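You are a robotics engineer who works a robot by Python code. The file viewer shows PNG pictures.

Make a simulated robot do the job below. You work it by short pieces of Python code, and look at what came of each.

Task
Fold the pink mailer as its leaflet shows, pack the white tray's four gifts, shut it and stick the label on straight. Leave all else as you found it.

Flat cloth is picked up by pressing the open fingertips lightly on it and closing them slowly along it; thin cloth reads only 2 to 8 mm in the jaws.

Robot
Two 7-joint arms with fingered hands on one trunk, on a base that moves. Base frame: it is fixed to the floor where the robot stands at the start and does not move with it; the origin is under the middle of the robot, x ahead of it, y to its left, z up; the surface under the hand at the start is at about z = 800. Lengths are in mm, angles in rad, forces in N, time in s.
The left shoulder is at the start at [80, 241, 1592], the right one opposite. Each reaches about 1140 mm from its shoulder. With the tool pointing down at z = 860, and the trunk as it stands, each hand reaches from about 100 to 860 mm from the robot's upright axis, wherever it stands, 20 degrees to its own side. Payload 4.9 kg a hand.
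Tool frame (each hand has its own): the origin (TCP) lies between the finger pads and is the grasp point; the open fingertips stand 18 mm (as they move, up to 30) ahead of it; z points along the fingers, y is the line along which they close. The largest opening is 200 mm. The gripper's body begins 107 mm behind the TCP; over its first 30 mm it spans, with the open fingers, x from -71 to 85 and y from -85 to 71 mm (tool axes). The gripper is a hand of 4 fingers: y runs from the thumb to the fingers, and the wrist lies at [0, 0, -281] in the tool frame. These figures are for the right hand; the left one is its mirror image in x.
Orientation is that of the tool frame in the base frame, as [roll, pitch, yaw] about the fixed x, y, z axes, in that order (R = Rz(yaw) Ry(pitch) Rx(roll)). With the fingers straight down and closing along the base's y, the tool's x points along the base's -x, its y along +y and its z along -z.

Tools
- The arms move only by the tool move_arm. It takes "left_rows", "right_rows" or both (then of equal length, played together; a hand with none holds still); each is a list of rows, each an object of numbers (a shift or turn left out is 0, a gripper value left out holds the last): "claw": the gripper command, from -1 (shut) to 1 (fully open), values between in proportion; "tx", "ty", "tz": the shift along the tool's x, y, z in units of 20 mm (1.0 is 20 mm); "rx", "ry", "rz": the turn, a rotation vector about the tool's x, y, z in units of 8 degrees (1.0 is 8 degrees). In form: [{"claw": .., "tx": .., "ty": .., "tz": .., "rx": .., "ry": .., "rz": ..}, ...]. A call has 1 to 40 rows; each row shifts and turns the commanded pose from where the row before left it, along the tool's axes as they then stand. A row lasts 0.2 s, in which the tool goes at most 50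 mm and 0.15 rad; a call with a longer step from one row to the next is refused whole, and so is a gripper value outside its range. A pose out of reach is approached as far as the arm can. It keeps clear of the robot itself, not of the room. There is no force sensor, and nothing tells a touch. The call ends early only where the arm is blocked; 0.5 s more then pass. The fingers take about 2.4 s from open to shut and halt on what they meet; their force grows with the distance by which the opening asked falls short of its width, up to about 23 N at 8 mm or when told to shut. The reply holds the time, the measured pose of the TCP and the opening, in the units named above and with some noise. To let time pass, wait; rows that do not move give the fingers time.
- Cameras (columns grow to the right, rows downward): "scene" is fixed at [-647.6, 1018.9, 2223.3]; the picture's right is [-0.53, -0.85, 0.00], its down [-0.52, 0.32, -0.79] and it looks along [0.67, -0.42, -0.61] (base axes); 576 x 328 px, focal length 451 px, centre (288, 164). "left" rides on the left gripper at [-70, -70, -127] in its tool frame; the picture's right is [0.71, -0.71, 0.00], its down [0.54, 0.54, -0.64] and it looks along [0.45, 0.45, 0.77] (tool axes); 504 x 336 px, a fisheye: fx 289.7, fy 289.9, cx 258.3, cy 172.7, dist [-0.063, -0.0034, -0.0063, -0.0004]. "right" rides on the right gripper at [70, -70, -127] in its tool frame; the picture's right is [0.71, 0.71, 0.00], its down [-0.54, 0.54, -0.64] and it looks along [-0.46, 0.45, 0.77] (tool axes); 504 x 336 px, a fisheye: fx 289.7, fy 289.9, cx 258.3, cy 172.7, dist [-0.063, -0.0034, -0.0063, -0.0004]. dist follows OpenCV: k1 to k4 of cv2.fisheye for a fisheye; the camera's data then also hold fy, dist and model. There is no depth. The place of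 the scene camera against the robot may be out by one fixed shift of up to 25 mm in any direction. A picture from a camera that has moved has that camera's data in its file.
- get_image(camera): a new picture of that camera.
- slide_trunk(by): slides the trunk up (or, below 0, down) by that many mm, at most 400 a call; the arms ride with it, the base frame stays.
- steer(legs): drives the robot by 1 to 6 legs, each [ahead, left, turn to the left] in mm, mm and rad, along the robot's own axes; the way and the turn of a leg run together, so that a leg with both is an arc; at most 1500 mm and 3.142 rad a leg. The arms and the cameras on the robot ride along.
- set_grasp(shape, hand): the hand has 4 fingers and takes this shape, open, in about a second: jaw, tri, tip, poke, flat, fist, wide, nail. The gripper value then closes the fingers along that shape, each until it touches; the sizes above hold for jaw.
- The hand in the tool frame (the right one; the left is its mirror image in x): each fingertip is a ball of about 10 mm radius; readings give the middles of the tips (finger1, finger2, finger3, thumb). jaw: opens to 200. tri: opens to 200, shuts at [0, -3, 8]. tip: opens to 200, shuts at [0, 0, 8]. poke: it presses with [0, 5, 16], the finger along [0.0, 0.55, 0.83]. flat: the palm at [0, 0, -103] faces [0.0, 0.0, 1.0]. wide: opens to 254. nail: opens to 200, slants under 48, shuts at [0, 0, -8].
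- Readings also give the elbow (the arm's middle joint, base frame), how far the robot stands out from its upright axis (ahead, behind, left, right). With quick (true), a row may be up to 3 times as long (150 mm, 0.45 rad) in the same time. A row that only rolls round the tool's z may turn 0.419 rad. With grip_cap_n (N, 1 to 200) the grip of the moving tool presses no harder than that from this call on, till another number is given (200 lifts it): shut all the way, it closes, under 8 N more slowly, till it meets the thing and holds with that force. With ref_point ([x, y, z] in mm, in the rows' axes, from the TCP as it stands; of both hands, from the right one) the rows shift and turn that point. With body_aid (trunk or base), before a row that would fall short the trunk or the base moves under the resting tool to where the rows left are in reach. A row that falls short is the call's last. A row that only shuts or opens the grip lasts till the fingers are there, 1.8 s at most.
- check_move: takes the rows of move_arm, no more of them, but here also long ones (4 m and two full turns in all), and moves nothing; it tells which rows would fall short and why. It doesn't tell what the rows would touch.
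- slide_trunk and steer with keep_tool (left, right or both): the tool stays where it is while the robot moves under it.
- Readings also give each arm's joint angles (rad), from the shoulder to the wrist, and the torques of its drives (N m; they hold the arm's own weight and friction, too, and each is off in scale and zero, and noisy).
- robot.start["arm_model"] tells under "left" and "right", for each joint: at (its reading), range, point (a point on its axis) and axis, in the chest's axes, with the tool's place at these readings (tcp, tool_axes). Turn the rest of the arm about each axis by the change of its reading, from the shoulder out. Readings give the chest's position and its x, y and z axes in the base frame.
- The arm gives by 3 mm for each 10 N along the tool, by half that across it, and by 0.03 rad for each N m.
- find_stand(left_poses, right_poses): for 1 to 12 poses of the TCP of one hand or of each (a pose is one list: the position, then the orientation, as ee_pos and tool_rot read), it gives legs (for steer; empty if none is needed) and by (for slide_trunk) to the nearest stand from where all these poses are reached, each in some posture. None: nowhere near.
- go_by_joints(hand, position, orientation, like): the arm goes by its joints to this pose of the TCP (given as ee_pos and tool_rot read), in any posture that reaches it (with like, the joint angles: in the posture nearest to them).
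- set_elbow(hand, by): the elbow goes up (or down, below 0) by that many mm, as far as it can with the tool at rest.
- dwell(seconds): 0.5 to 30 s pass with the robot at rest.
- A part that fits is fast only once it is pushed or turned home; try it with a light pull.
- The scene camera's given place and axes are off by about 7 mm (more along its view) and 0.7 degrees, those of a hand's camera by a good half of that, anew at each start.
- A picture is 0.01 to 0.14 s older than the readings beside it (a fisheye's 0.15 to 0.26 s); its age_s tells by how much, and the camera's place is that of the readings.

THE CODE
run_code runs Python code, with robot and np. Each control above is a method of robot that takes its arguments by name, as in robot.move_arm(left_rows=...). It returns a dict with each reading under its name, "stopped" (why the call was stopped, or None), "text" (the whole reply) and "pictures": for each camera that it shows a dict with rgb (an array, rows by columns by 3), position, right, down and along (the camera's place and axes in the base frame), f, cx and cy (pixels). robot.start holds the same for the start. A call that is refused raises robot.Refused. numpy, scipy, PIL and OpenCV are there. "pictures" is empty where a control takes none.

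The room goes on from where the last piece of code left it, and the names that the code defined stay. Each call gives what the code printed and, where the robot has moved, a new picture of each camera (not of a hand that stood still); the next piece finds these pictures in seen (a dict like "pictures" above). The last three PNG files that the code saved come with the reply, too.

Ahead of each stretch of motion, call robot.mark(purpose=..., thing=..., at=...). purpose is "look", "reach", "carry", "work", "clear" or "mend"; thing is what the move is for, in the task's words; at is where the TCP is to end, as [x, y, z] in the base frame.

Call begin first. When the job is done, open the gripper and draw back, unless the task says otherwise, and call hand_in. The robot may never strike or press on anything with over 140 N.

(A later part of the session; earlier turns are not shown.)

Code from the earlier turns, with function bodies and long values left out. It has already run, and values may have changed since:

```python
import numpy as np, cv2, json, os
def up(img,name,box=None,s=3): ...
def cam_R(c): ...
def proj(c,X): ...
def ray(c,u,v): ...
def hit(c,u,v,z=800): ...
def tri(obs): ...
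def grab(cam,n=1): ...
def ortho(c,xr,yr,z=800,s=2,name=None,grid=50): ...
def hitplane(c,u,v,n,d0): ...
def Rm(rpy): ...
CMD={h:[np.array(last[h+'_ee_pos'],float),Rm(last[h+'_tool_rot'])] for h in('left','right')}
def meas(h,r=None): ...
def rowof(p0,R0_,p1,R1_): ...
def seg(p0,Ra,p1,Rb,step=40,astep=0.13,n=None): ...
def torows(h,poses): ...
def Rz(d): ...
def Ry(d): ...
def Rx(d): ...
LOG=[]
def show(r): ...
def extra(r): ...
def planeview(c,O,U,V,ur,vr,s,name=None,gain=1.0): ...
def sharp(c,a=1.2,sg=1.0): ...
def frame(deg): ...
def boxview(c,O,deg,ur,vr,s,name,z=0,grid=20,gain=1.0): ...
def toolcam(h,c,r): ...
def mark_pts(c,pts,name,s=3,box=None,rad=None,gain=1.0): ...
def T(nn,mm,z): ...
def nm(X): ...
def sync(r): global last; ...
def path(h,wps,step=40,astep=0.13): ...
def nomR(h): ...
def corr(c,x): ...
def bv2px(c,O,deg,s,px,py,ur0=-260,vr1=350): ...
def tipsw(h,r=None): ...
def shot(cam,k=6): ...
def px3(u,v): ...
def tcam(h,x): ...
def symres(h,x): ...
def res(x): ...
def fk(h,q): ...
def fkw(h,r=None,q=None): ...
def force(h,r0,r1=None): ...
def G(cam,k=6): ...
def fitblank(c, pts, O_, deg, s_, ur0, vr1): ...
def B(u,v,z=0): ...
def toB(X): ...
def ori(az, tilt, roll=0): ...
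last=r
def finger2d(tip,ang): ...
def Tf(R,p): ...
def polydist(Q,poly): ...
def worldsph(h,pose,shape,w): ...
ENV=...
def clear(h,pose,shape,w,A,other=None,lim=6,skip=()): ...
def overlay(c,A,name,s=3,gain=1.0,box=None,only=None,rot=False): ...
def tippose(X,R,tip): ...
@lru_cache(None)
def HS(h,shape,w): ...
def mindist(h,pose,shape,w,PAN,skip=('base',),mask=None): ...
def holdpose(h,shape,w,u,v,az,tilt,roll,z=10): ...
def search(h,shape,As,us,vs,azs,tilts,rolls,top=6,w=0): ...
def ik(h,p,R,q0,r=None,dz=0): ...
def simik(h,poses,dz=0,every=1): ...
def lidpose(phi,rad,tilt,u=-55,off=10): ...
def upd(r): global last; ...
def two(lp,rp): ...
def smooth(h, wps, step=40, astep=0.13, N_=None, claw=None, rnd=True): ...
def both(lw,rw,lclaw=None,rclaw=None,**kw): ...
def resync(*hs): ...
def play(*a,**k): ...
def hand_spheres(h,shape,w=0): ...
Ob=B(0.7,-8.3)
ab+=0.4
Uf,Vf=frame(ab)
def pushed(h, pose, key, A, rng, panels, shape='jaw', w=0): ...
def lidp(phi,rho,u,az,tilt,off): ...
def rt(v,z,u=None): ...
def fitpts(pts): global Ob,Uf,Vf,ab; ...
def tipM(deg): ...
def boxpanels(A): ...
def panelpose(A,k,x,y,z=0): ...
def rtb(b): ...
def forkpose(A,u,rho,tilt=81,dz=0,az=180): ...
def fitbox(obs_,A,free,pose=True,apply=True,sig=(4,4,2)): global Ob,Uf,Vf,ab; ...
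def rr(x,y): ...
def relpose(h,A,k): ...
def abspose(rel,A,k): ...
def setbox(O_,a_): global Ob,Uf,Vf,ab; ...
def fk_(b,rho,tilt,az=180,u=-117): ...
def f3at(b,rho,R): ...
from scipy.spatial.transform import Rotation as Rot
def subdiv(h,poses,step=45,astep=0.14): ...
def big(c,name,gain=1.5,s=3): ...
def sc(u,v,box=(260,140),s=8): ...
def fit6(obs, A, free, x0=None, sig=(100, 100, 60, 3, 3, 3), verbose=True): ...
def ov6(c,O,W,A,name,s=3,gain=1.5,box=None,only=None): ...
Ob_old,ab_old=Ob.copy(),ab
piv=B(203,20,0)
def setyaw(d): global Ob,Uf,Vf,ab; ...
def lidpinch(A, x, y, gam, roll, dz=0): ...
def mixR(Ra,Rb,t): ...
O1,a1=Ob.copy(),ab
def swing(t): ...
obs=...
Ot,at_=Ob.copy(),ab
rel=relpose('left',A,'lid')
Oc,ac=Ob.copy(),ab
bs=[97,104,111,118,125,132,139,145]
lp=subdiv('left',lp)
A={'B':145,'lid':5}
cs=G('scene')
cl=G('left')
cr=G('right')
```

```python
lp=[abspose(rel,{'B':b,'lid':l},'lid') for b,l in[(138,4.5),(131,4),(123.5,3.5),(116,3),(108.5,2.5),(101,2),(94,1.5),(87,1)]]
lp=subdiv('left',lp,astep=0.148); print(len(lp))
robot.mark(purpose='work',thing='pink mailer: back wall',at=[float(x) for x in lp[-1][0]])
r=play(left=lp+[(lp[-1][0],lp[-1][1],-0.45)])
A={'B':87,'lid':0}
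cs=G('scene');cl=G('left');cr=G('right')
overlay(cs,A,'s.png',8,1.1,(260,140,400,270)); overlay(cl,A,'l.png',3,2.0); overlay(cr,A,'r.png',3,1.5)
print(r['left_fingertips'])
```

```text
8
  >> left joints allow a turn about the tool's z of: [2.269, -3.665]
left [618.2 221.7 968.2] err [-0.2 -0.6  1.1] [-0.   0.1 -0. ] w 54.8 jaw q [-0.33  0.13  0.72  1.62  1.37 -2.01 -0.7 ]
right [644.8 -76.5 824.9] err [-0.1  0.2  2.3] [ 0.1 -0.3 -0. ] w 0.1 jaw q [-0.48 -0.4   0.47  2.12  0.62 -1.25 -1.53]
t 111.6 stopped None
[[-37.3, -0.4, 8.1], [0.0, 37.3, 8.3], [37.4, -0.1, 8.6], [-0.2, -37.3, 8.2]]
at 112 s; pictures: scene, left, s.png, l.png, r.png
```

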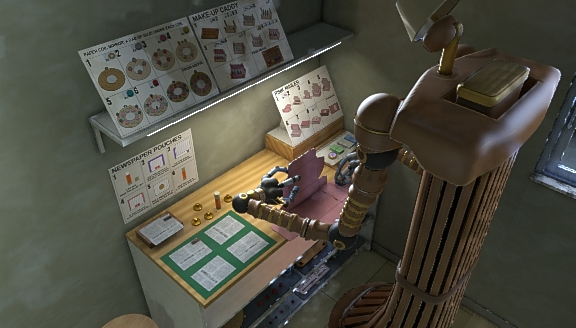

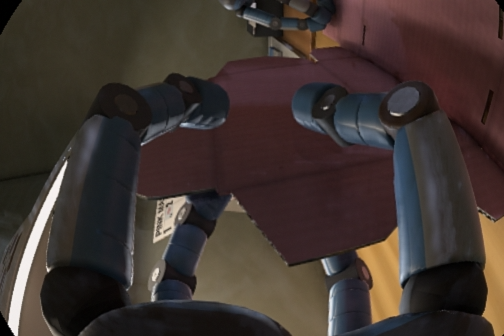

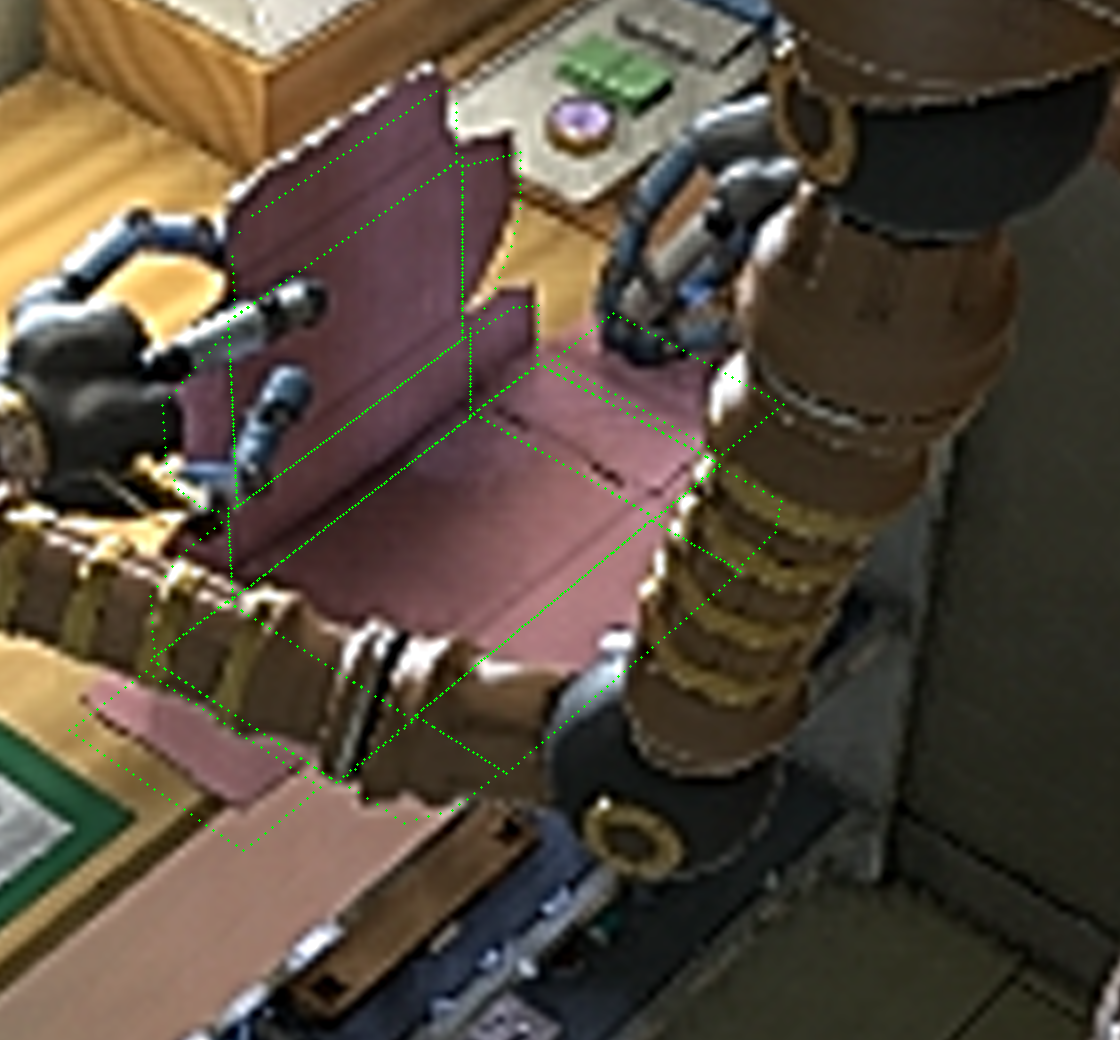

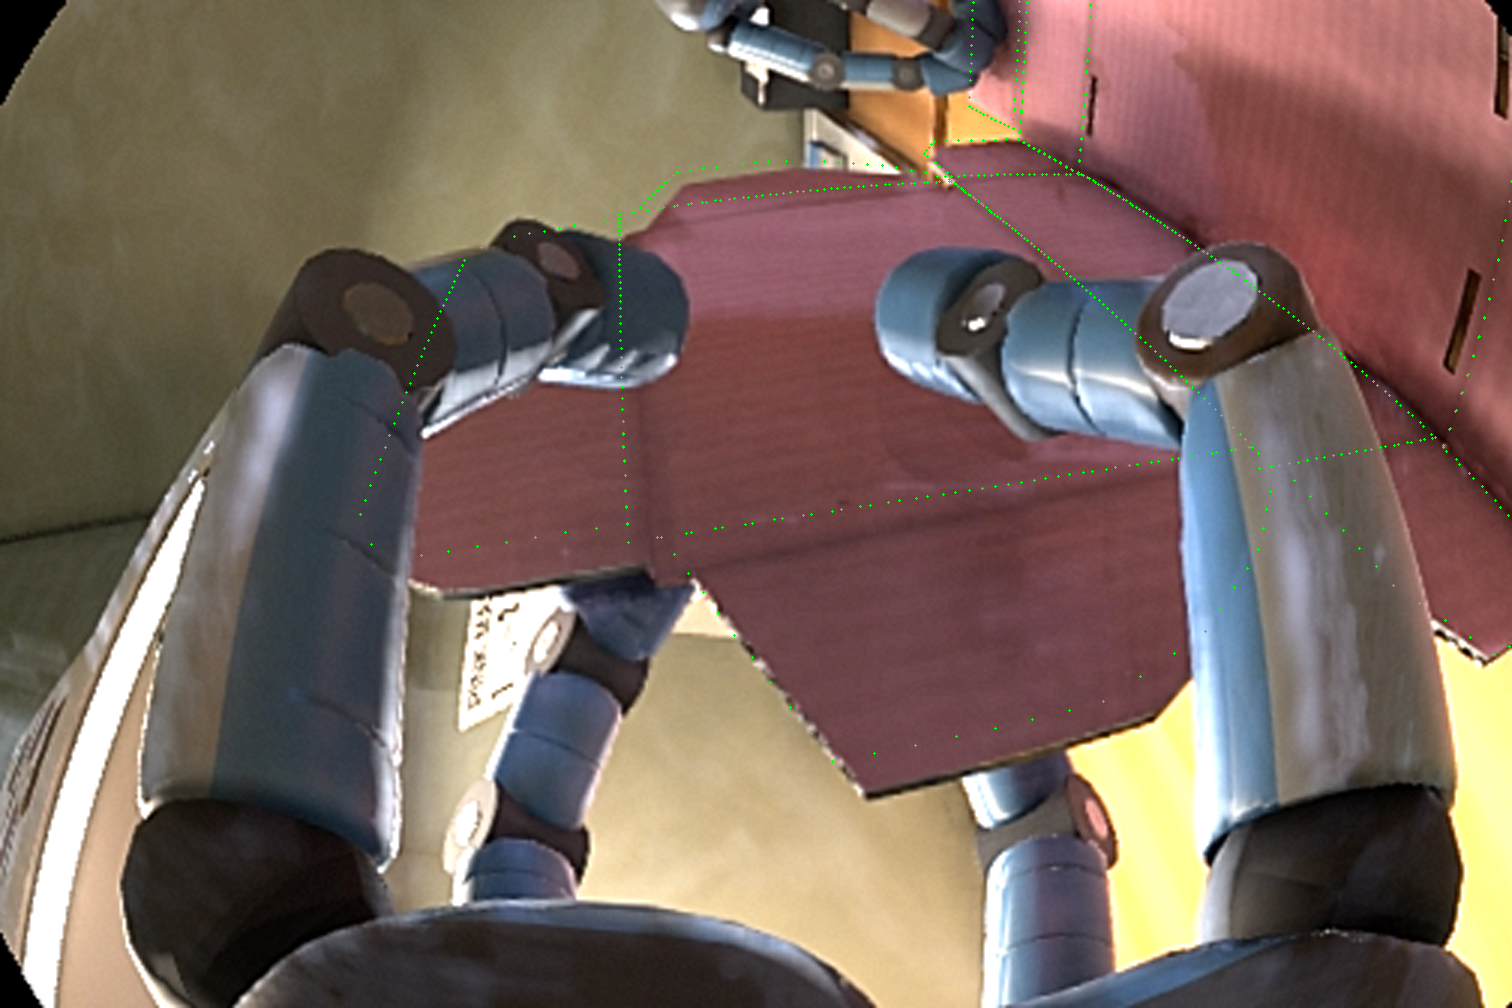

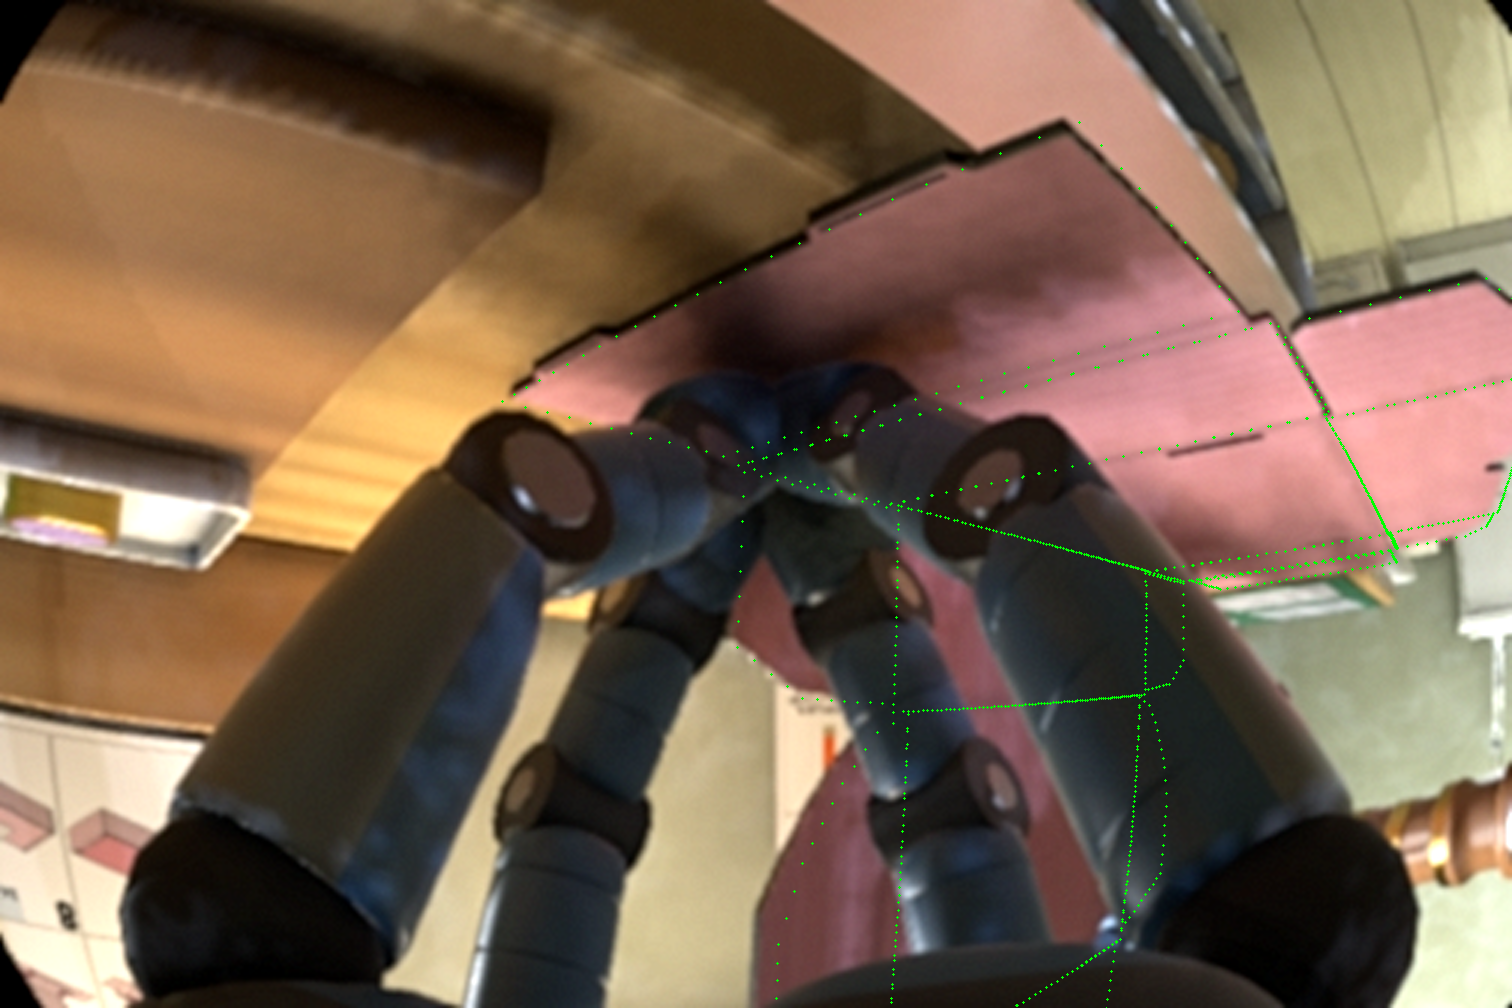

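```python
lp=[abspose(rel,{'B':b,'lid':1},'lid') for b in(80,73,67)]
simik('left',lp)
r=play(left=lp)
A={'B':67,'lid':0}
cs=G('scene');cl=G('left');cr=G('right')
overlay(cl,A,'l.png',3,2.0); overlay(cr,A,'r.png',3,1.5)
```

```text
0 [-0.18  0.18  0.57  1.54  1.35 -2.01 -0.61] 3.5 0.7 elbow [ 297.  180. 1003.] wrist [ 683.  332. 1011.]
1 [-0.06  0.23  0.43  1.45  1.35 -2.01 -0.52] 2.2 0.5 elbow [ 319.  187. 1009.] wrist [ 708.  332. 1004.]
2 [ 0.01  0.27  0.35  1.37  1.34 -2.01 -0.45] 1.0 0.2 elbow [ 338.  194. 1016.] wrist [728. 332. 996.]
  >> left joints allow a turn about the tool's z of: [2.443, -3.316]
left [673.1 236.9 954.3] err [ 1.2 -0.5  0. ] [ 0.1  0.3 -0.4] w 54.8 jaw q [ 0.    0.27  0.36  1.37  1.34 -2.01 -0.44]
right [644.8 -76.4 824.9] err [-0.1  0.3  2.3] [-0.1 -0.2  0. ] w 0.1 jaw q [-0.48 -0.4   0.47  2.12  0.62 -1.25 -1.53]
t 112.6 stopped None
at 113 s; pictures: scene, left, l.png, r.png
```

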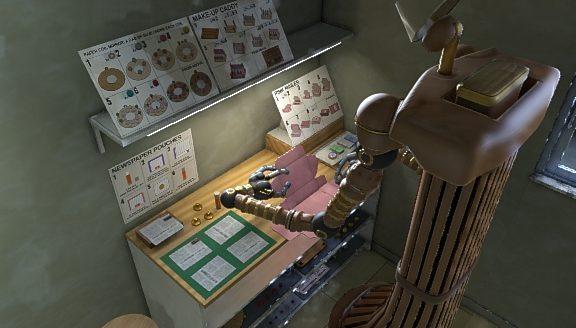

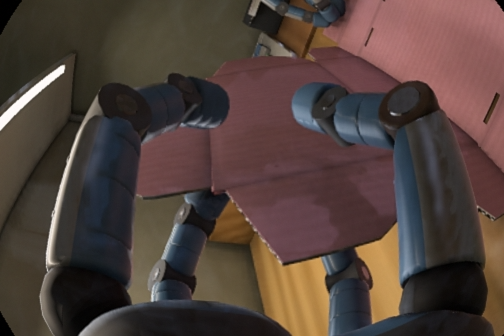

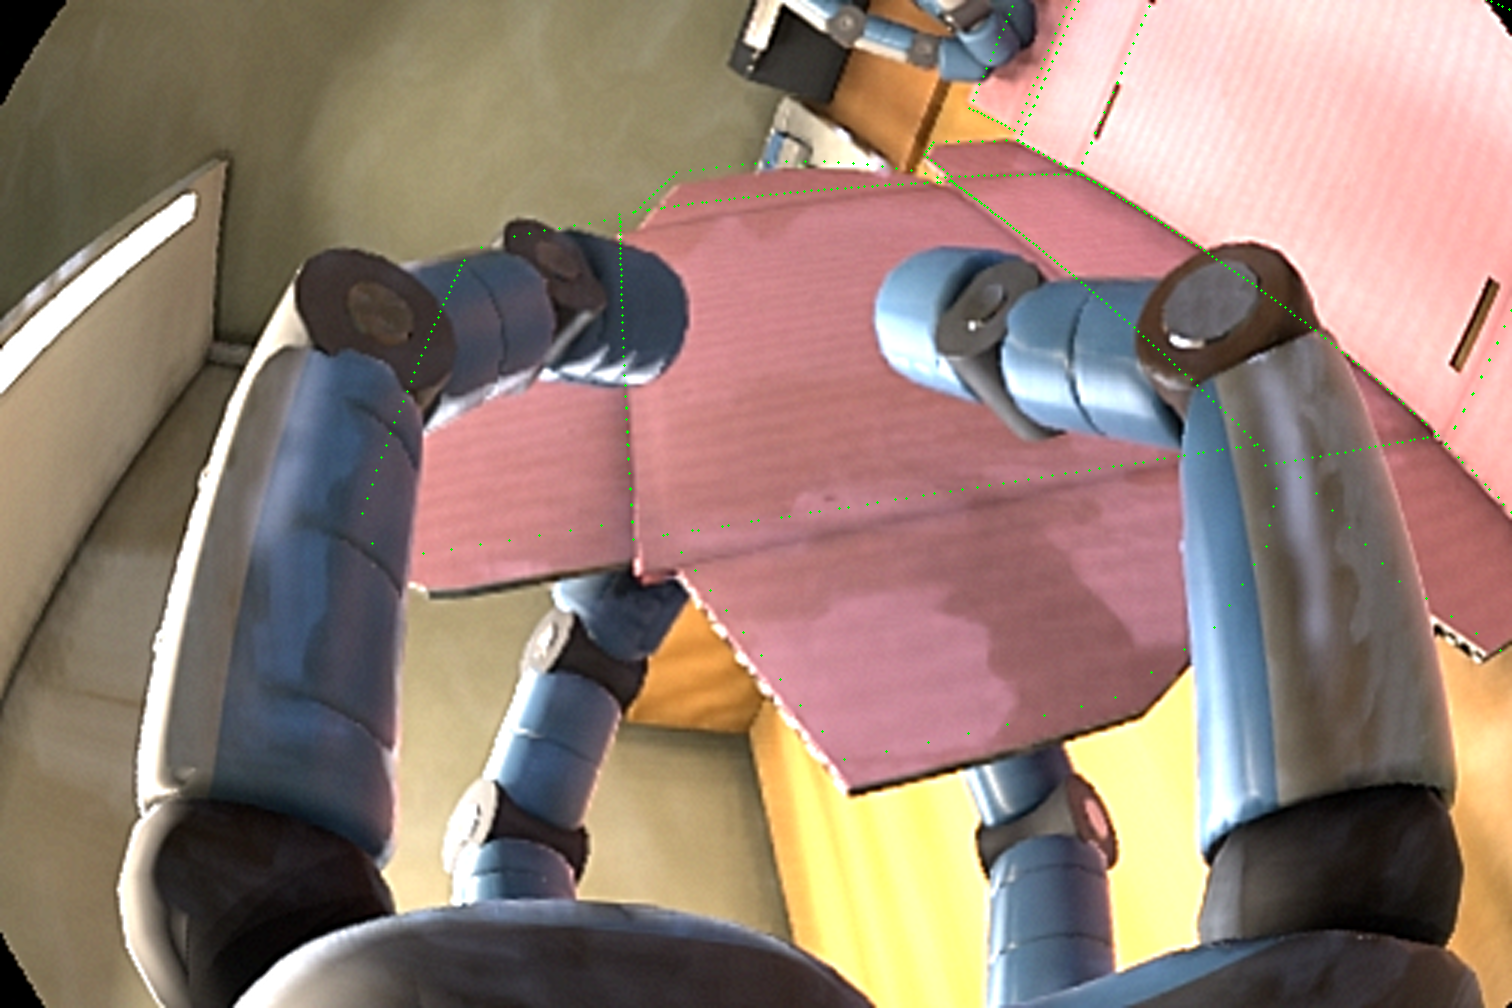

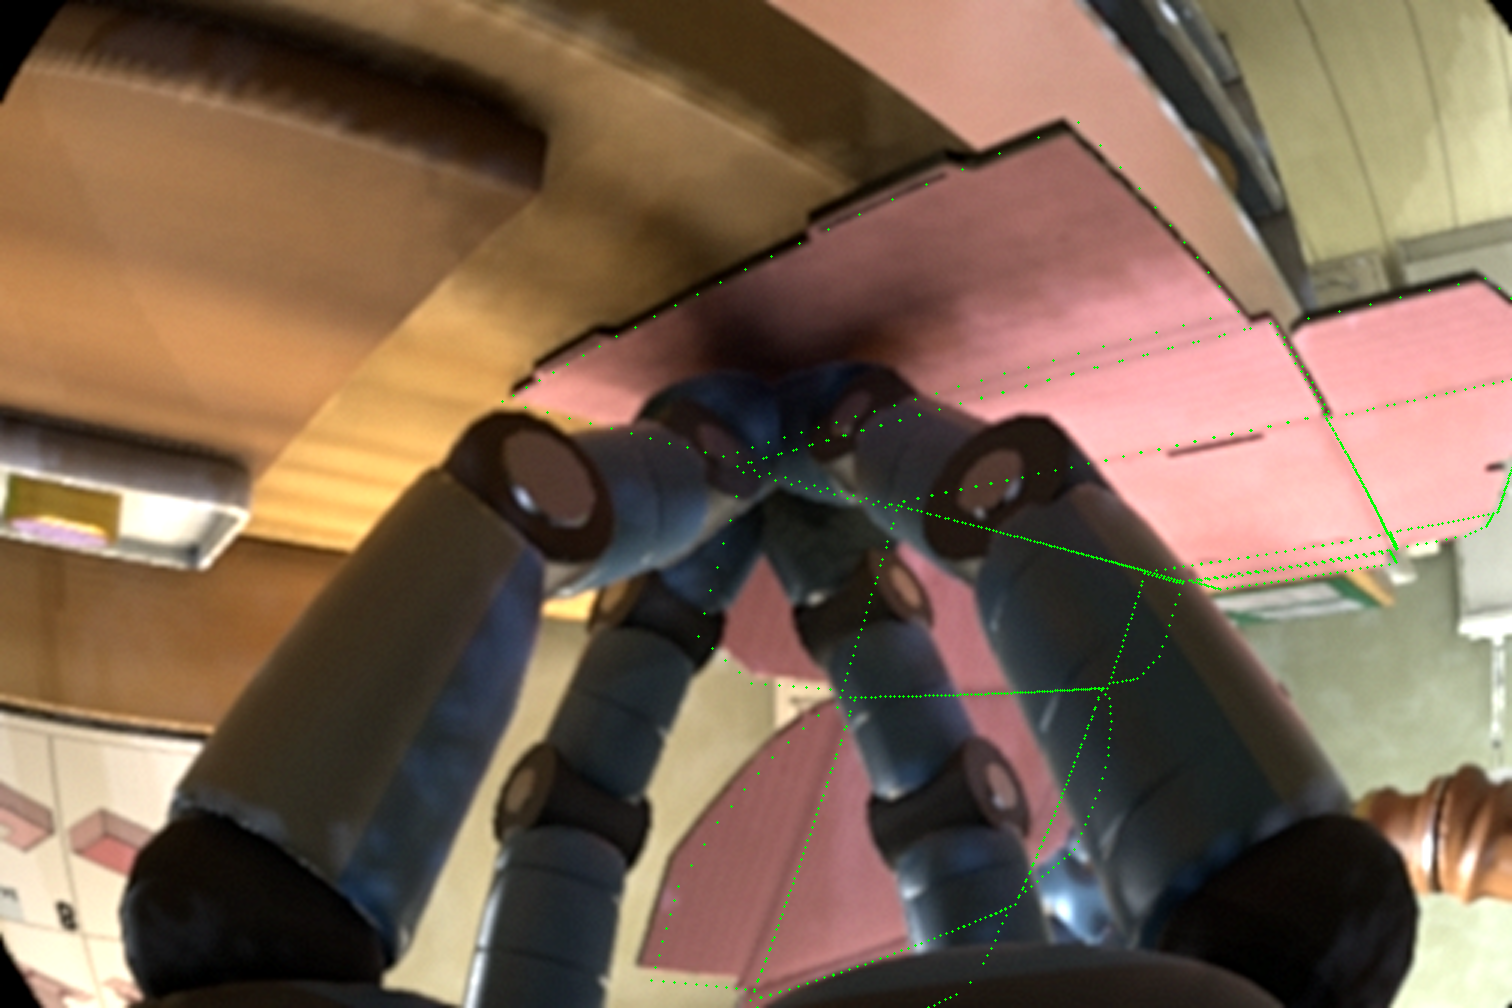

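```python
lp=[abspose(rel,{'B':b,'lid':1},'lid') for b in(62,57,53)]
lp[0]=lp[0]+(-0.2,)
simik('left',lp)
print([c for c in clear('left',lp[-1],'jaw',80,{'B':53},lim=25)])
r=play(left=lp)
A={'B':53,'lid':0}
cs=G('scene');cl=G('left');cr=G('right')
overlay(cl,A,'l.png',3,1.5); overlay(cr,A,'r.png',3,1.5)
print(r['left_fingertips'])
```

```text
0 [ 0.04  0.3   0.32  1.3   1.34 -2.01 -0.39] 0.4 0.1 elbow [ 355.  198. 1021.] wrist [746. 332. 987.]
1 [ 0.06  0.34  0.3   1.21  1.32 -2.01 -0.35] 0.2 0.0 elbow [ 371.  201. 1028.] wrist [761. 332. 977.]
2 [ 0.07  0.38  0.29  1.14  1.31 -2.01 -0.31] 0.0 0.0 elbow [ 384.  204. 1035.] wrist [773. 332. 968.]
[('lid', 'f2tip', 21), ('tuck', 'f2tip', 21), ('lid', 'thtip', 23), ('tuck', 'f2d', 23), ('lid', 'f2d', 24), ('lid', 'f3tip', 25), ('dL', 'thtip', 25)]
  >> left joints allow a turn about the tool's z of: [2.618, -3.316]
left [705.4 248.  934.6] err [0.1 1.2 0.4] [0.2 0.1 0.2] w 79.9 jaw q [ 0.03  0.39  0.35  1.14  1.28 -2.02 -0.32]
right [644.8 -76.4 824.9] err [-0.1  0.3  2.3] [-0.1 -0.2  0. ] w 0.1 jaw q [-0.48 -0.4   0.47  2.12  0.62 -1.25 -1.53]
t 113.7 stopped None
[[-48.7, 1.1, 8.0], [0.3, 49.1, 8.2], [48.8, 0.3, 7.6], [-0.2, -49.9, 8.2]]
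at 114 s; pictures: scene, left, l.png, r.png
```

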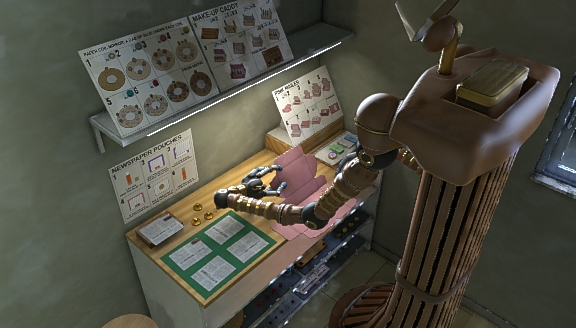

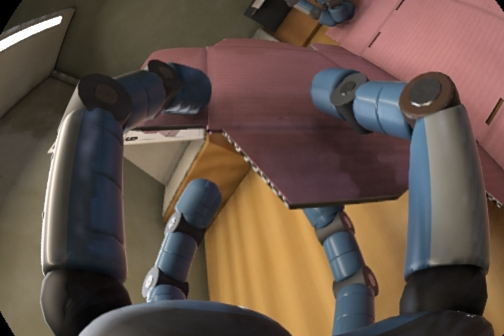

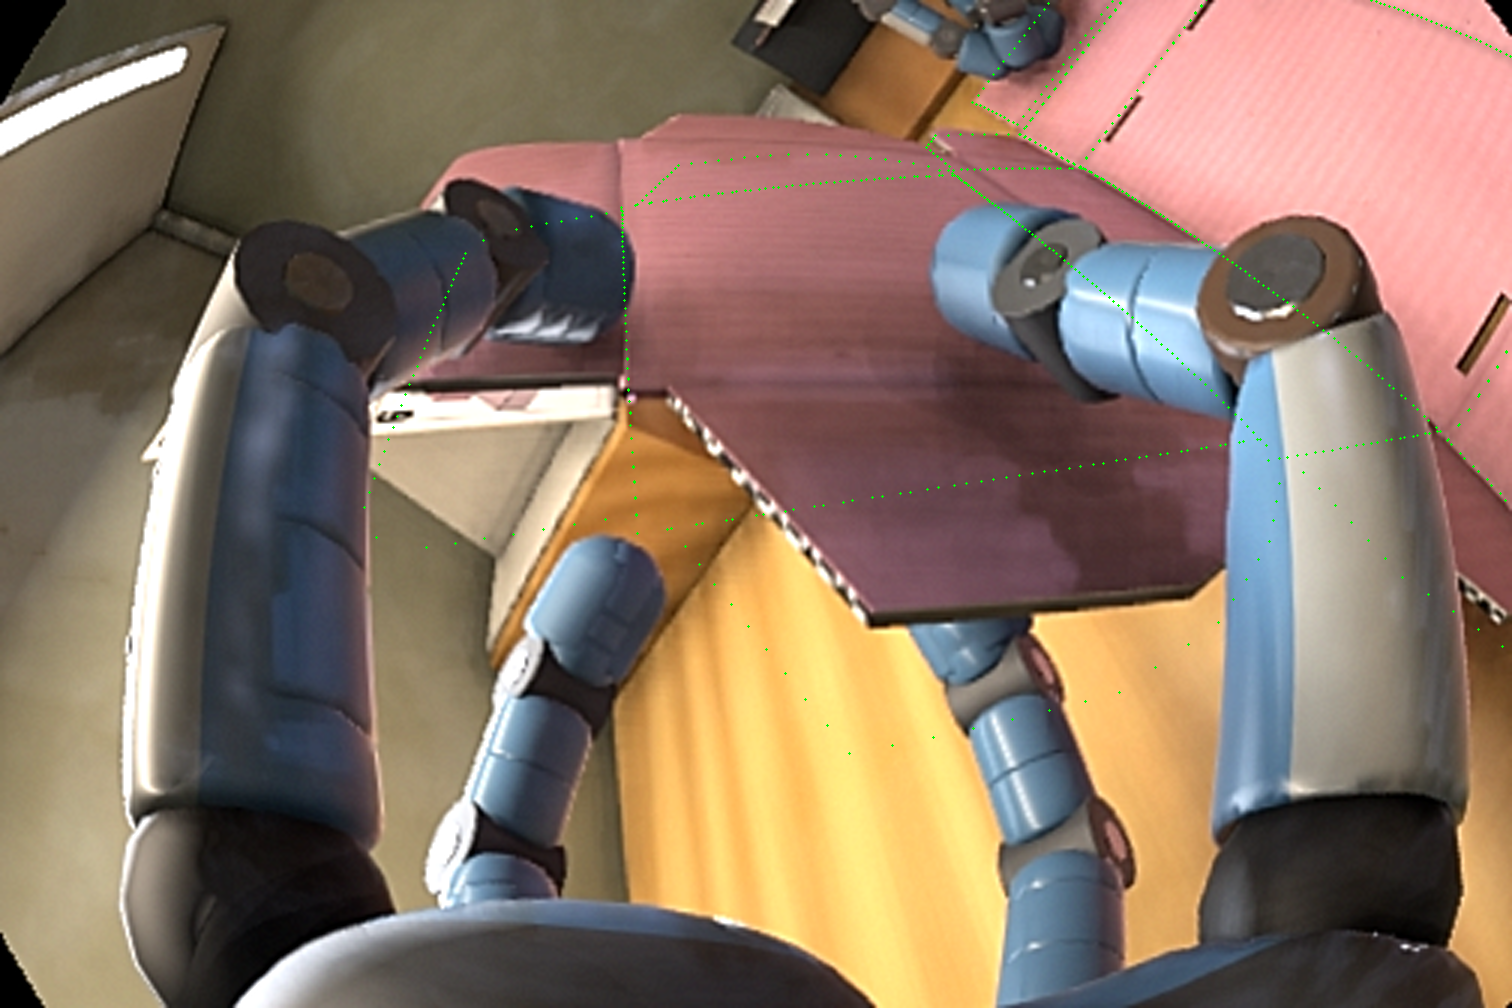

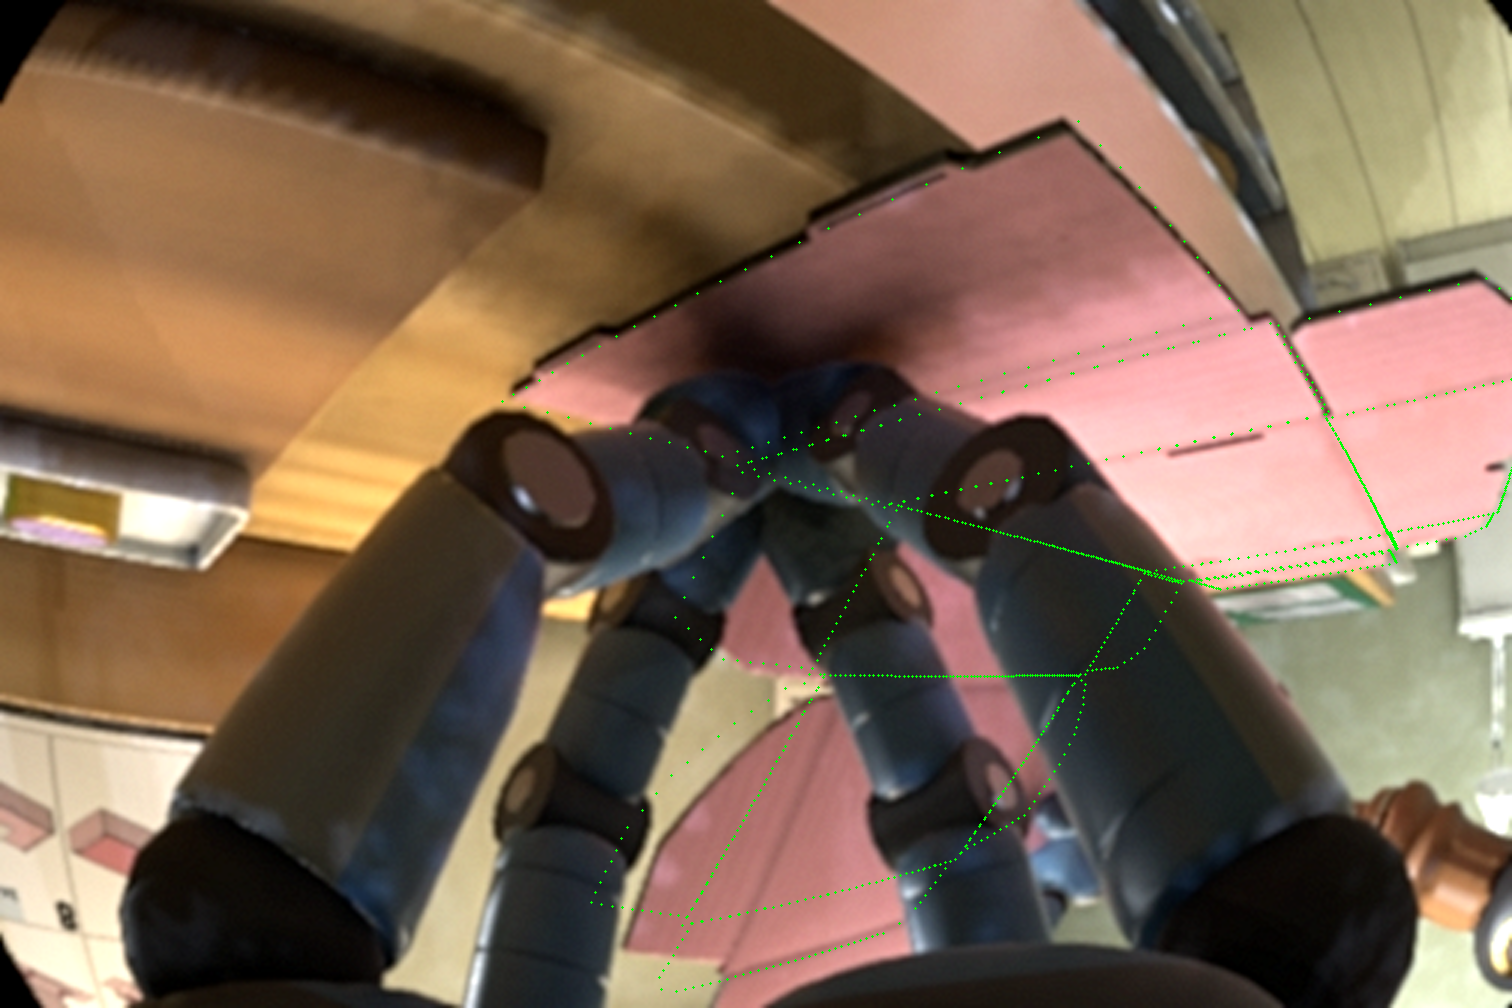

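```python
obs=[(cl,('lid',-98.5,130),(627,395)),(cl,('lid',98.5,130),(622,143)),(cl,('dL',105,53),(870,622)),(cl,('dL',65,53),(1193,592)),(cl,('dR',-105,53),(678,117)),(cl,('base',-102.4,21.5),(1505,297)),(cl,('base',-102.4,49),(1463,372)),(cl,('base',102.4,49),(1107,140)),(cl,('base',102.4,21.5),(1138,97)),(cl,('base',102.4,-21.5),(1187,30)),
(cr,('iR',64,61),(1062,133)),(cr,('oR',68,62.5),(1270,320)),(cr,('base',102.4,-49),(1262,437)),(cr,('base',102.4,-21.5),(1169,455)),(cr,('base',109.5,-67.5),(1327,412)),(cr,('dR',-105,53),(625,946)),(cr,('lid',98.5,130),(718,970))]
A=fitbox(obs,{'B':62},['B','lid'],sig=(20,20,10))
print([ (r_['time'],r_['left_grip_width']) for r_ in LOG[-12:]])
print([toB(t).round(1) for t in tipsw('left')])
```

```text
d [0.6 0.3 0.3] {'B': 67.2, 'lid': -9.5} res [0.1, 0.7, -1.4, -0.2, 0.4, -0.4, -2.9, -1.8, -0.5, -1.1, 2.0, 0.0, 1.2, -0.4, 1.1, 0.2, 2.3, -0.6, 2.3, -0.0, -0.2, -1.2, -1.4, 0.4, -0.5, -0.6, -0.9, -0.3, -1.7, 0.4, -0.6, 0.5, -0.4, -1.1]
[580.1 -35.  803. ] 16.07
[(87.5, 90.2), (88.6, 90.2), (89.5, 90.2), (91.4, 90.2), (95.3, 26.1), (99.2, 70.7), (102.7, 7.5), (105.4, 7.4), (107.5, 8.0), (111.6, 54.8), (112.6, 54.8), (113.7, 79.9)]
[array([-76.5, 157.3, 178.4]), array([-73.3, 213.8, 139.5]), array([-85.7, 176.2,  83.2]), array([-88.4, 117.6, 121.5])]
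at 114 s; pictures: none, as the robot has not moved
```

```python
def lidpinch2(A,x,y,gam,pitch=0,k='lid'):
    p,R=lidpinch(A,x,y,gam,0); X,Rp=panelpose(A,'lid',x,y,-1)
    ax=np.cross(R[:,2],Rp[:,2]); Rq=Rot.from_rotvec(ax*np.radians(pitch)).as_matrix()
    return X+Rq@(p-X),Rq@R
for y,x in((116,-80),(120,-70)):
  for gam in (15,25,35):
    for pitch in (0,10):
        out=[]
        for b in(165,170,174):
            A_={'B':b}; c=clear('left',lidpinch2(A_,x,y,gam,pitch),'jaw',0,A_,lim=12,skip=('lid','dL','tuck','B','eBL')); out.append((b,c[0] if c else None))
        q=last['left_joint angles']; es=[]
        for b in (66,75,90,110,130,150,172):
            ps=lidpinch2({'B':b},x,y,gam,pitch); q,e,ea,pts=ik('left',*ps,q); es.append((round(e),round(q[5],2)))
        print(y,x,gam,pitch,out,es,q.round(2),nm(pts[3]).round(), nm(pts[5]).round())
```

```text
116 -80 15 0 [(165, ('eFL', 'thp', 1)), (170, ('eFL', 'thp', -14)), (174, ('eFL', 'thm', -13))] [(1, np.float64(-2.01)), (0, np.float64(-1.99)), (0, np.float64(-1.93)), (0, np.float64(-1.83)), (0, np.float64(-1.72)), (0, np.float64(-1.65)), (0, np.float64(-1.65))] [ 0.09 -0.43  0.28  1.66  1.63 -1.65 -2.55] [  35.  179. 1012.] [386. 320. 842.]
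116 -80 15 10 [(165, None), (170, ('eFL', 'thp', -1)), (174, ('eFL', 'thp', -13))] [(3, np.float64(-2.01)), (0, np.float64(-2.01)), (1, np.float64(-2.01)), (3, np.float64(-2.01)), (0, np.float64(-2.0)), (0, np.float64(-1.93)), (0, np.float64(-1.84))] [ 0.59 -0.42 -0.    1.8   1.29 -1.84 -2.48] [  62.   98. 1011.] [394. 316. 892.]
116 -80 25 0 [(165, ('eFL', 'thp', 5)), (170, ('eFL', 'thp', -11)), (174, ('eFL', 'thm', -13))] [(3, np.float64(-2.01)), (0, np.float64(-2.0)), (0, np.float64(-1.95)), (0, np.float64(-1.85)), (0, np.float64(-1.71)), (0, np.float64(-1.61)), (0, np.float64(-1.6))] [ 0.38 -0.51  0.13  1.74  1.56 -1.6  -2.57] [  12.  117. 1025.] [339. 302. 849.]
116 -80 25 10 [(165, None), (170, ('eFL', 'thp', 1)), (174, ('eFL', 'thp', -12))] [(2, np.float64(-2.01)), (0, np.float64(-2.01)), (1, np.float64(-2.01)), (4, np.float64(-2.01)), (0, np.float64(-1.98)), (0, np.float64(-1.88)), (0, np.float64(-1.78))] [ 0.76 -0.53 -0.06  1.88  1.25 -1.78 -2.51] [  46.   46. 1029.] [348. 298. 898.]
116 -80 35 0 [(165, ('eFL', 'thp', 9)), (170, ('eFL', 'thp', -8)), (174, ('eFL', 'thm', -12))] [(3, np.float64(-2.01)), (0, np.float64(-2.01)), (0, np.float64(-1.97)), (0, np.float64(-1.88)), (0, np.float64(-1.72)), (0, np.float64(-1.58)), (0, np.float64(-1.57))] [ 0.64 -0.61  0.03  1.8   1.5  -1.57 -2.62] [   5.   50. 1044.] [296. 276. 855.]
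116 -80 35 10 [(165, None), (170, ('eFL', 'thp', 3)), (174, ('eFL', 'thp', -10))] [(1, np.float64(-2.01)), (0, np.float64(-2.01)), (1, np.float64(-2.01)), (8, np.float64(-2.01)), (0, np.float64(-1.96)), (0, np.float64(-1.79)), (0, np.float64(-1.68))] [ 0.87 -0.64 -0.07  1.95  1.23 -1.68 -2.55] [  32.   -2. 1053.] [306. 273. 904.]
120 -70 15 0 [(165, ('eFL', 'thp', 1)), (170, ('eFL', 'thp', -14)), (174, ('F', 'thm', -13))] [(0, np.float64(-2.0)), (0, np.float64(-1.98)), (0, np.float64(-1.92)), (0, np.float64(-1.8)), (0, np.float64(-1.67)), (0, np.float64(-1.59)), (0, np.float64(-1.59))] [ 0.02 -0.45  0.28  1.67  1.65 -1.59 -2.55] [  25.  188. 1015.] [382. 310. 843.]
120 -70 15 10 [(165, None), (170, ('eFL', 'thp', 0)), (174, ('eFL', 'thp', -12))] [(2, np.float64(-2.01)), (0, np.float64(-2.01)), (0, np.float64(-2.01)), (0, np.float64(-2.0)), (0, np.float64(-1.96)), (0, np.float64(-1.88)), (0, np.float64(-1.78))] [ 0.49 -0.44  0.03  1.82  1.32 -1.78 -2.47] [  46.  108. 1014.] [390. 306. 892.]
120 -70 25 0 [(165, ('eFL', 'thp', 6)), (170, ('eFL', 'thp', -10)), (174, ('F', 'thm', -13))] [(2, np.float64(-2.01)), (0, np.float64(-1.99)), (0, np.float64(-1.94)), (0, np.float64(-1.82)), (0, np.float64(-1.67)), (0, np.float64(-1.56)), (0, np.float64(-1.55))] [ 0.32 -0.53  0.13  1.75  1.59 -1.55 -2.58] [   0.  126. 1029.] [335. 292. 849.]
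120 -70 25 10 [(165, None), (170, ('eFL', 'thp', 2)), (174, ('eFL', 'thp', -11))] [(2, np.float64(-2.01)), (0, np.float64(-2.01)), (0, np.float64(-2.01)), (0, np.float64(-2.01)), (0, np.float64(-1.95)), (0, np.float64(-1.84)), (0, np.float64(-1.73))] [ 0.7  -0.55 -0.04  1.89  1.27 -1.73 -2.5 ] [  32.   51. 1033.] [344. 288. 899.]
120 -70 35 0 [(165, ('eFL', 'thp', 10)), (170, ('eFL', 'thp', -7)), (174, ('F', 'thm', -12))] [(3, np.float64(-2.01)), (0, np.float64(-2.01)), (0, np.float64(-1.97)), (0, np.float64(-1.86)), (0, np.float64(-1.68)), (0, np.float64(-1.53)), (0, np.float64(-1.52))] [ 0.57 -0.63  0.03  1.81  1.53 -1.52 -2.62] [ -10.   58. 1049.] [292. 266. 855.]
120 -70 35 10 [(165, None), (170, ('eFL', 'thp', 4)), (174, ('eFL', 'thp', -10))] [(1, np.float64(-2.01)), (0, np.float64(-2.01)), (1, np.float64(-2.01)), (4, np.float64(-2.01)), (0, np.float64(-1.94)), (0, np.float64(-1.76)), (0, np.float64(-1.64))] [ 0.82 -0.66 -0.07  1.95  1.24 -1.64 -2.54] [  19.    0. 1058.] [302. 262. 905.]
at 114 s; pictures: none, as the robot has not moved
```

```python
A={'B':67.5,'lid':-4}
pinch=lidpinch2(A,-78,117,20,6)
lp=smooth('left',[pinch],step=16,astep=0.1,claw=-0.5)
simik('left',lp)
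robot.mark(purpose='reach',thing='pink mailer: lid',at=[float(x) for x in pinch[0]])
r=play(left=lp+[(pinch[0],pinch[1],-1)])
print(r['left_fingertips'])
cl=G('left'); cr=G('right'); overlay(cl,A,'l.png',3,1.5); overlay(cr,A,'r.png',2,1.5)
```

```text
0 [ 0.14  0.37  0.17  1.2   1.33 -2.01 -0.3 ] 1.2 0.3 elbow [ 383.  213. 1035.] wrist [779. 328. 994.]
1 [ 0.23  0.37  0.01  1.26  1.36 -2.01 -0.28] 1.0 0.2 elbow [ 380.  225. 1035.] wrist [ 783.  323. 1018.]
2 [ 0.33  0.38 -0.14  1.31  1.39 -2.01 -0.26] 0.8 0.2 elbow [ 379.  238. 1036.] wrist [ 786.  317. 1044.]
  >> left joints allow a turn about the tool's z of: [2.618, -3.142]
left [690.3 241.2 970.5] err [3.5 1.1 2.3] [ 0.4 -0.2  0.2] w 37.8 jaw q [ 0.32  0.38 -0.13  1.32  1.38 -2.01 -0.26]
right [644.7 -76.1 824.9] err [-0.2  0.6  2.3] [-0.1 -0.2  0. ] w 0.1 jaw q [-0.48 -0.4   0.47  2.12  0.62 -1.25 -1.53]
t 115.7 stopped None
[[-11.7, -1.9, -0.9], [-0.8, 12.5, -2.2], [12.4, 1.1, -1.3], [-0.6, -14.7, 0.0]]
at 116 s; pictures: scene, left, l.png, r.png
```

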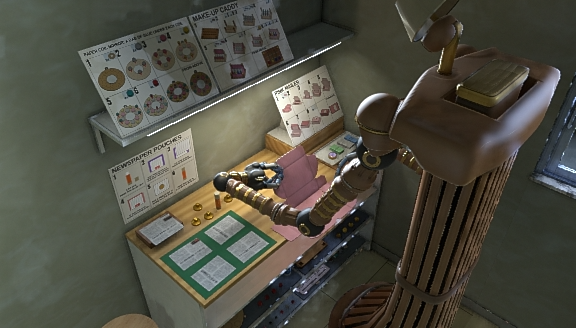

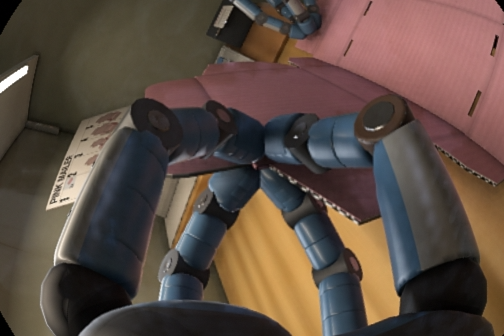

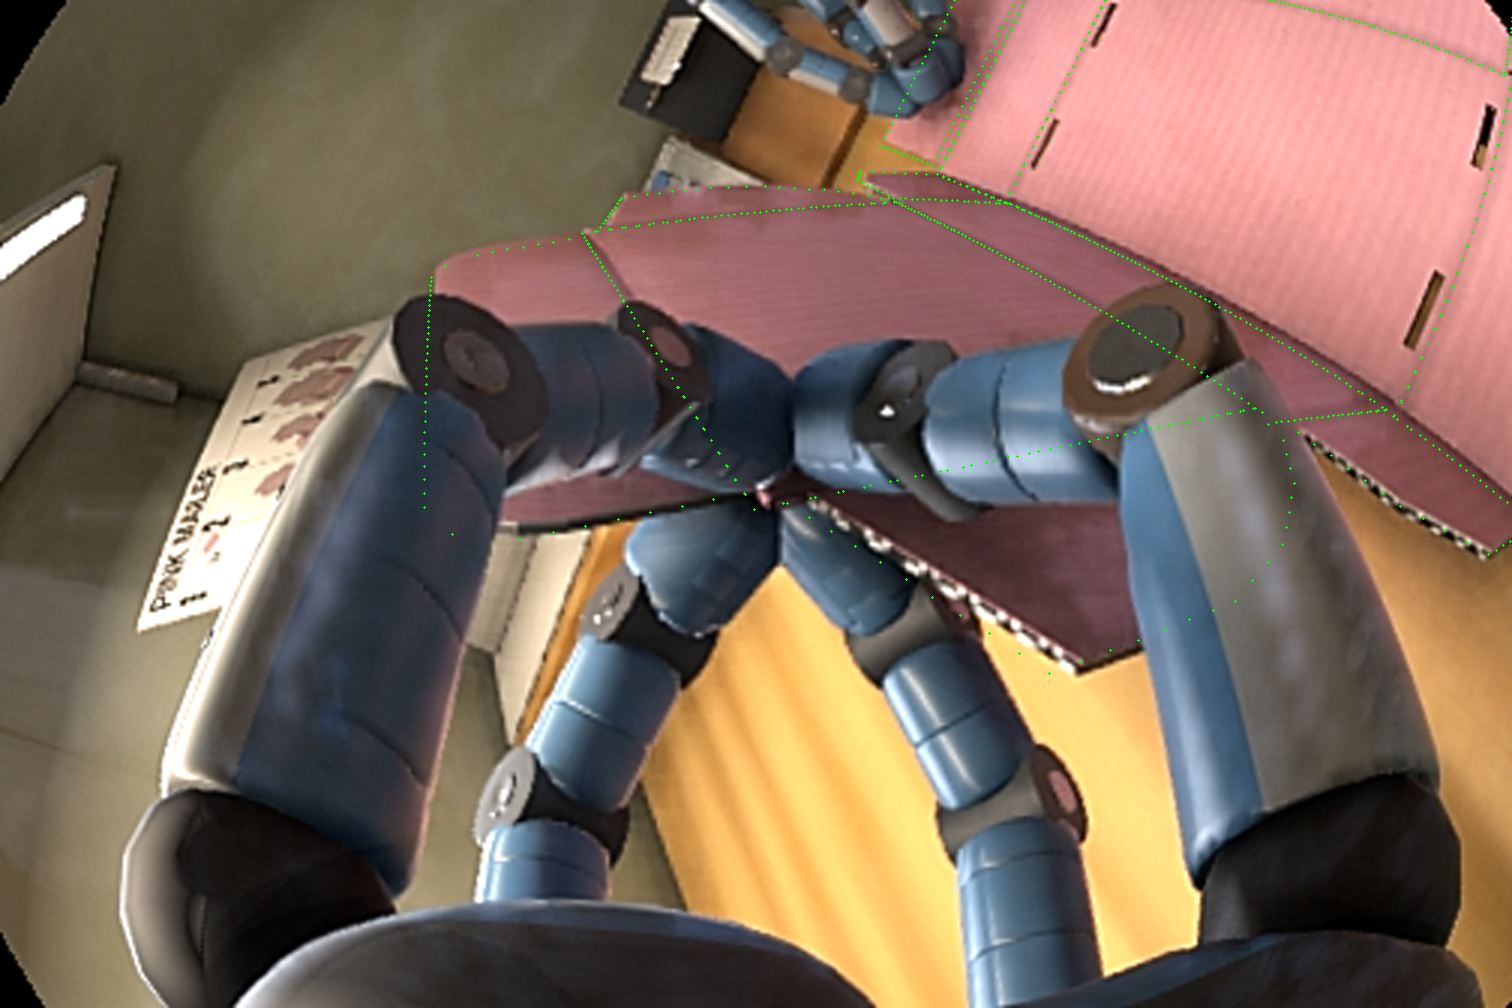

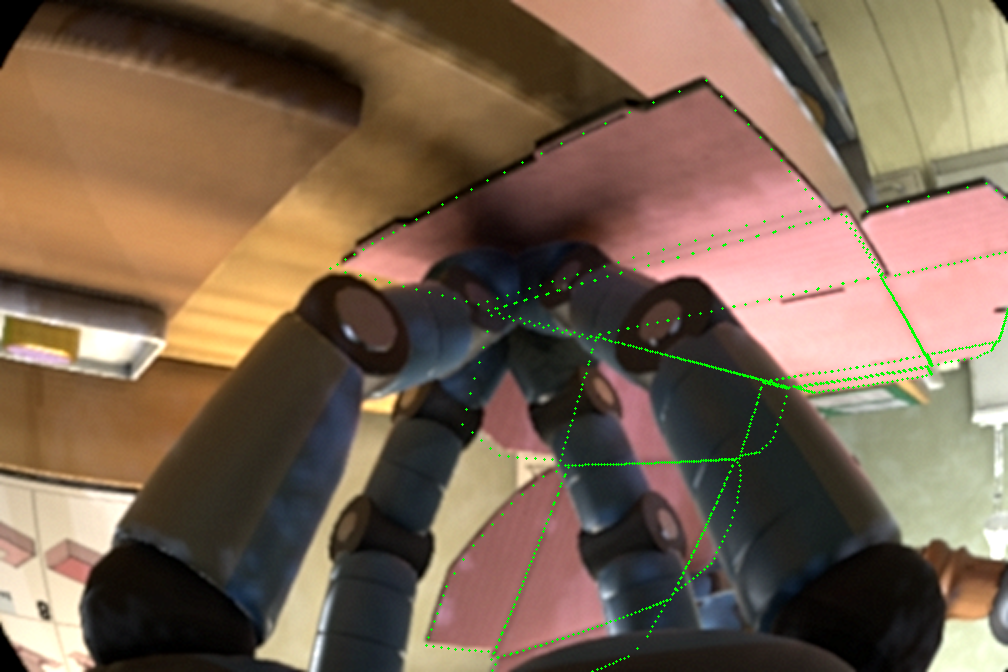

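```python
g=robot.get_image(camera='left'); print({k:v for k,v in g.items() if k not in('pictures','text')})
rel=relpose('left',A,'lid')
bs=np.linspace(67.5,171,14)[1:]
lp=[abspose(rel,{'B':b,'lid':float(np.interp(b,[67,100,150,171],[-4,2,2,-1]))},'lid') for b in bs]
lp=subdiv('left',lp,astep=0.149); print(len(lp))
simik('left',lp,every=2)
print(clear('left',lp[-1],'jaw',0,{'B':171},lim=12,skip=('lid','dL','tuck')))
print(clear('right',CMD['right'],'jaw',0,{'B':171},lim=12,skip=('iR','sR','table')),clear('right',CMD['right'],'jaw',0,{'B':150},lim=12,skip=('iR','sR','table')))
print(robot.check_move(left_rows=torows('left',lp))['text'][:600])
```

```text
{'stopped': None, 'taken': ''}
17
0 [ 0.35  0.33 -0.15  1.41  1.39 -2.01 -0.3 ] 0.2 0.0 elbow [ 359.  235. 1026.] wrist [ 765.  317. 1053.]
2 [ 0.37  0.24 -0.15  1.57  1.37 -2.   -0.4 ] 0.0 0.0 elbow [ 323.  226. 1012.] wrist [ 724.  316. 1070.]
4 [ 0.4   0.15 -0.14  1.71  1.34 -2.   -0.51] 0.0 0.0 elbow [ 286.  215. 1000.] wrist [ 681.  316. 1081.]
6 [ 0.42  0.06 -0.13  1.83  1.32 -1.99 -0.66] 0.0 0.0 elbow [248. 201. 992.] wrist [ 636.  315. 1085.]
8 [ 0.45 -0.07 -0.1   1.96  1.29 -1.96 -0.89] 0.0 0.0 elbow [194. 179. 987.] wrist [ 575.  314. 1079.]
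10 [ 0.47 -0.24 -0.06  2.05  1.27 -1.91 -1.26] 0.0 0.0 elbow [126. 147. 992.] wrist [ 502.  312. 1052.]
12 [ 0.5  -0.38 -0.01  2.05  1.28 -1.84 -1.67] 0.0 0.0 elbow [  72.  119. 1005.] wrist [ 440.  311. 1006.]
14 [ 0.51 -0.46  0.03  1.96  1.33 -1.78 -2.08] 0.0 0.0 elbow [  42.  102. 1017.] wrist [393. 310. 946.]
16 [ 0.52 -0.48  0.06  1.81  1.38 -1.74 -2.46] 0.0 0.0 elbow [  36.   99. 1019.] wrist [366. 310. 883.]
[('eFL', 'thp', -5), ('eFL', 'thm', -3), ('F', 'thm', 3), ('F', 'thd', 6), ('eFL', 'thd', 7), ('F', 'f1m', 9), ('F', 'f1d', 10)]
[] [('eBR', 'f2d', 12)]
left hand would fall short: row 16, 17 (row 16: joint 1, 3 at its end (1 is at the shoulder); short by 21.0 mm and 0.105 rad; another posture of the arm reaches the last pose; with body_aid the robot looks for a place from which the rows are in reach)
left fingertips at the last pose, as now bent (base frame): [[429.0, 165.0, 829.0], [432.0, 164.0, 847.0], [445.0, 174.0, 845.0], [444.0, 175.0, 825.0]]
at 116 s; pictures: scene
```

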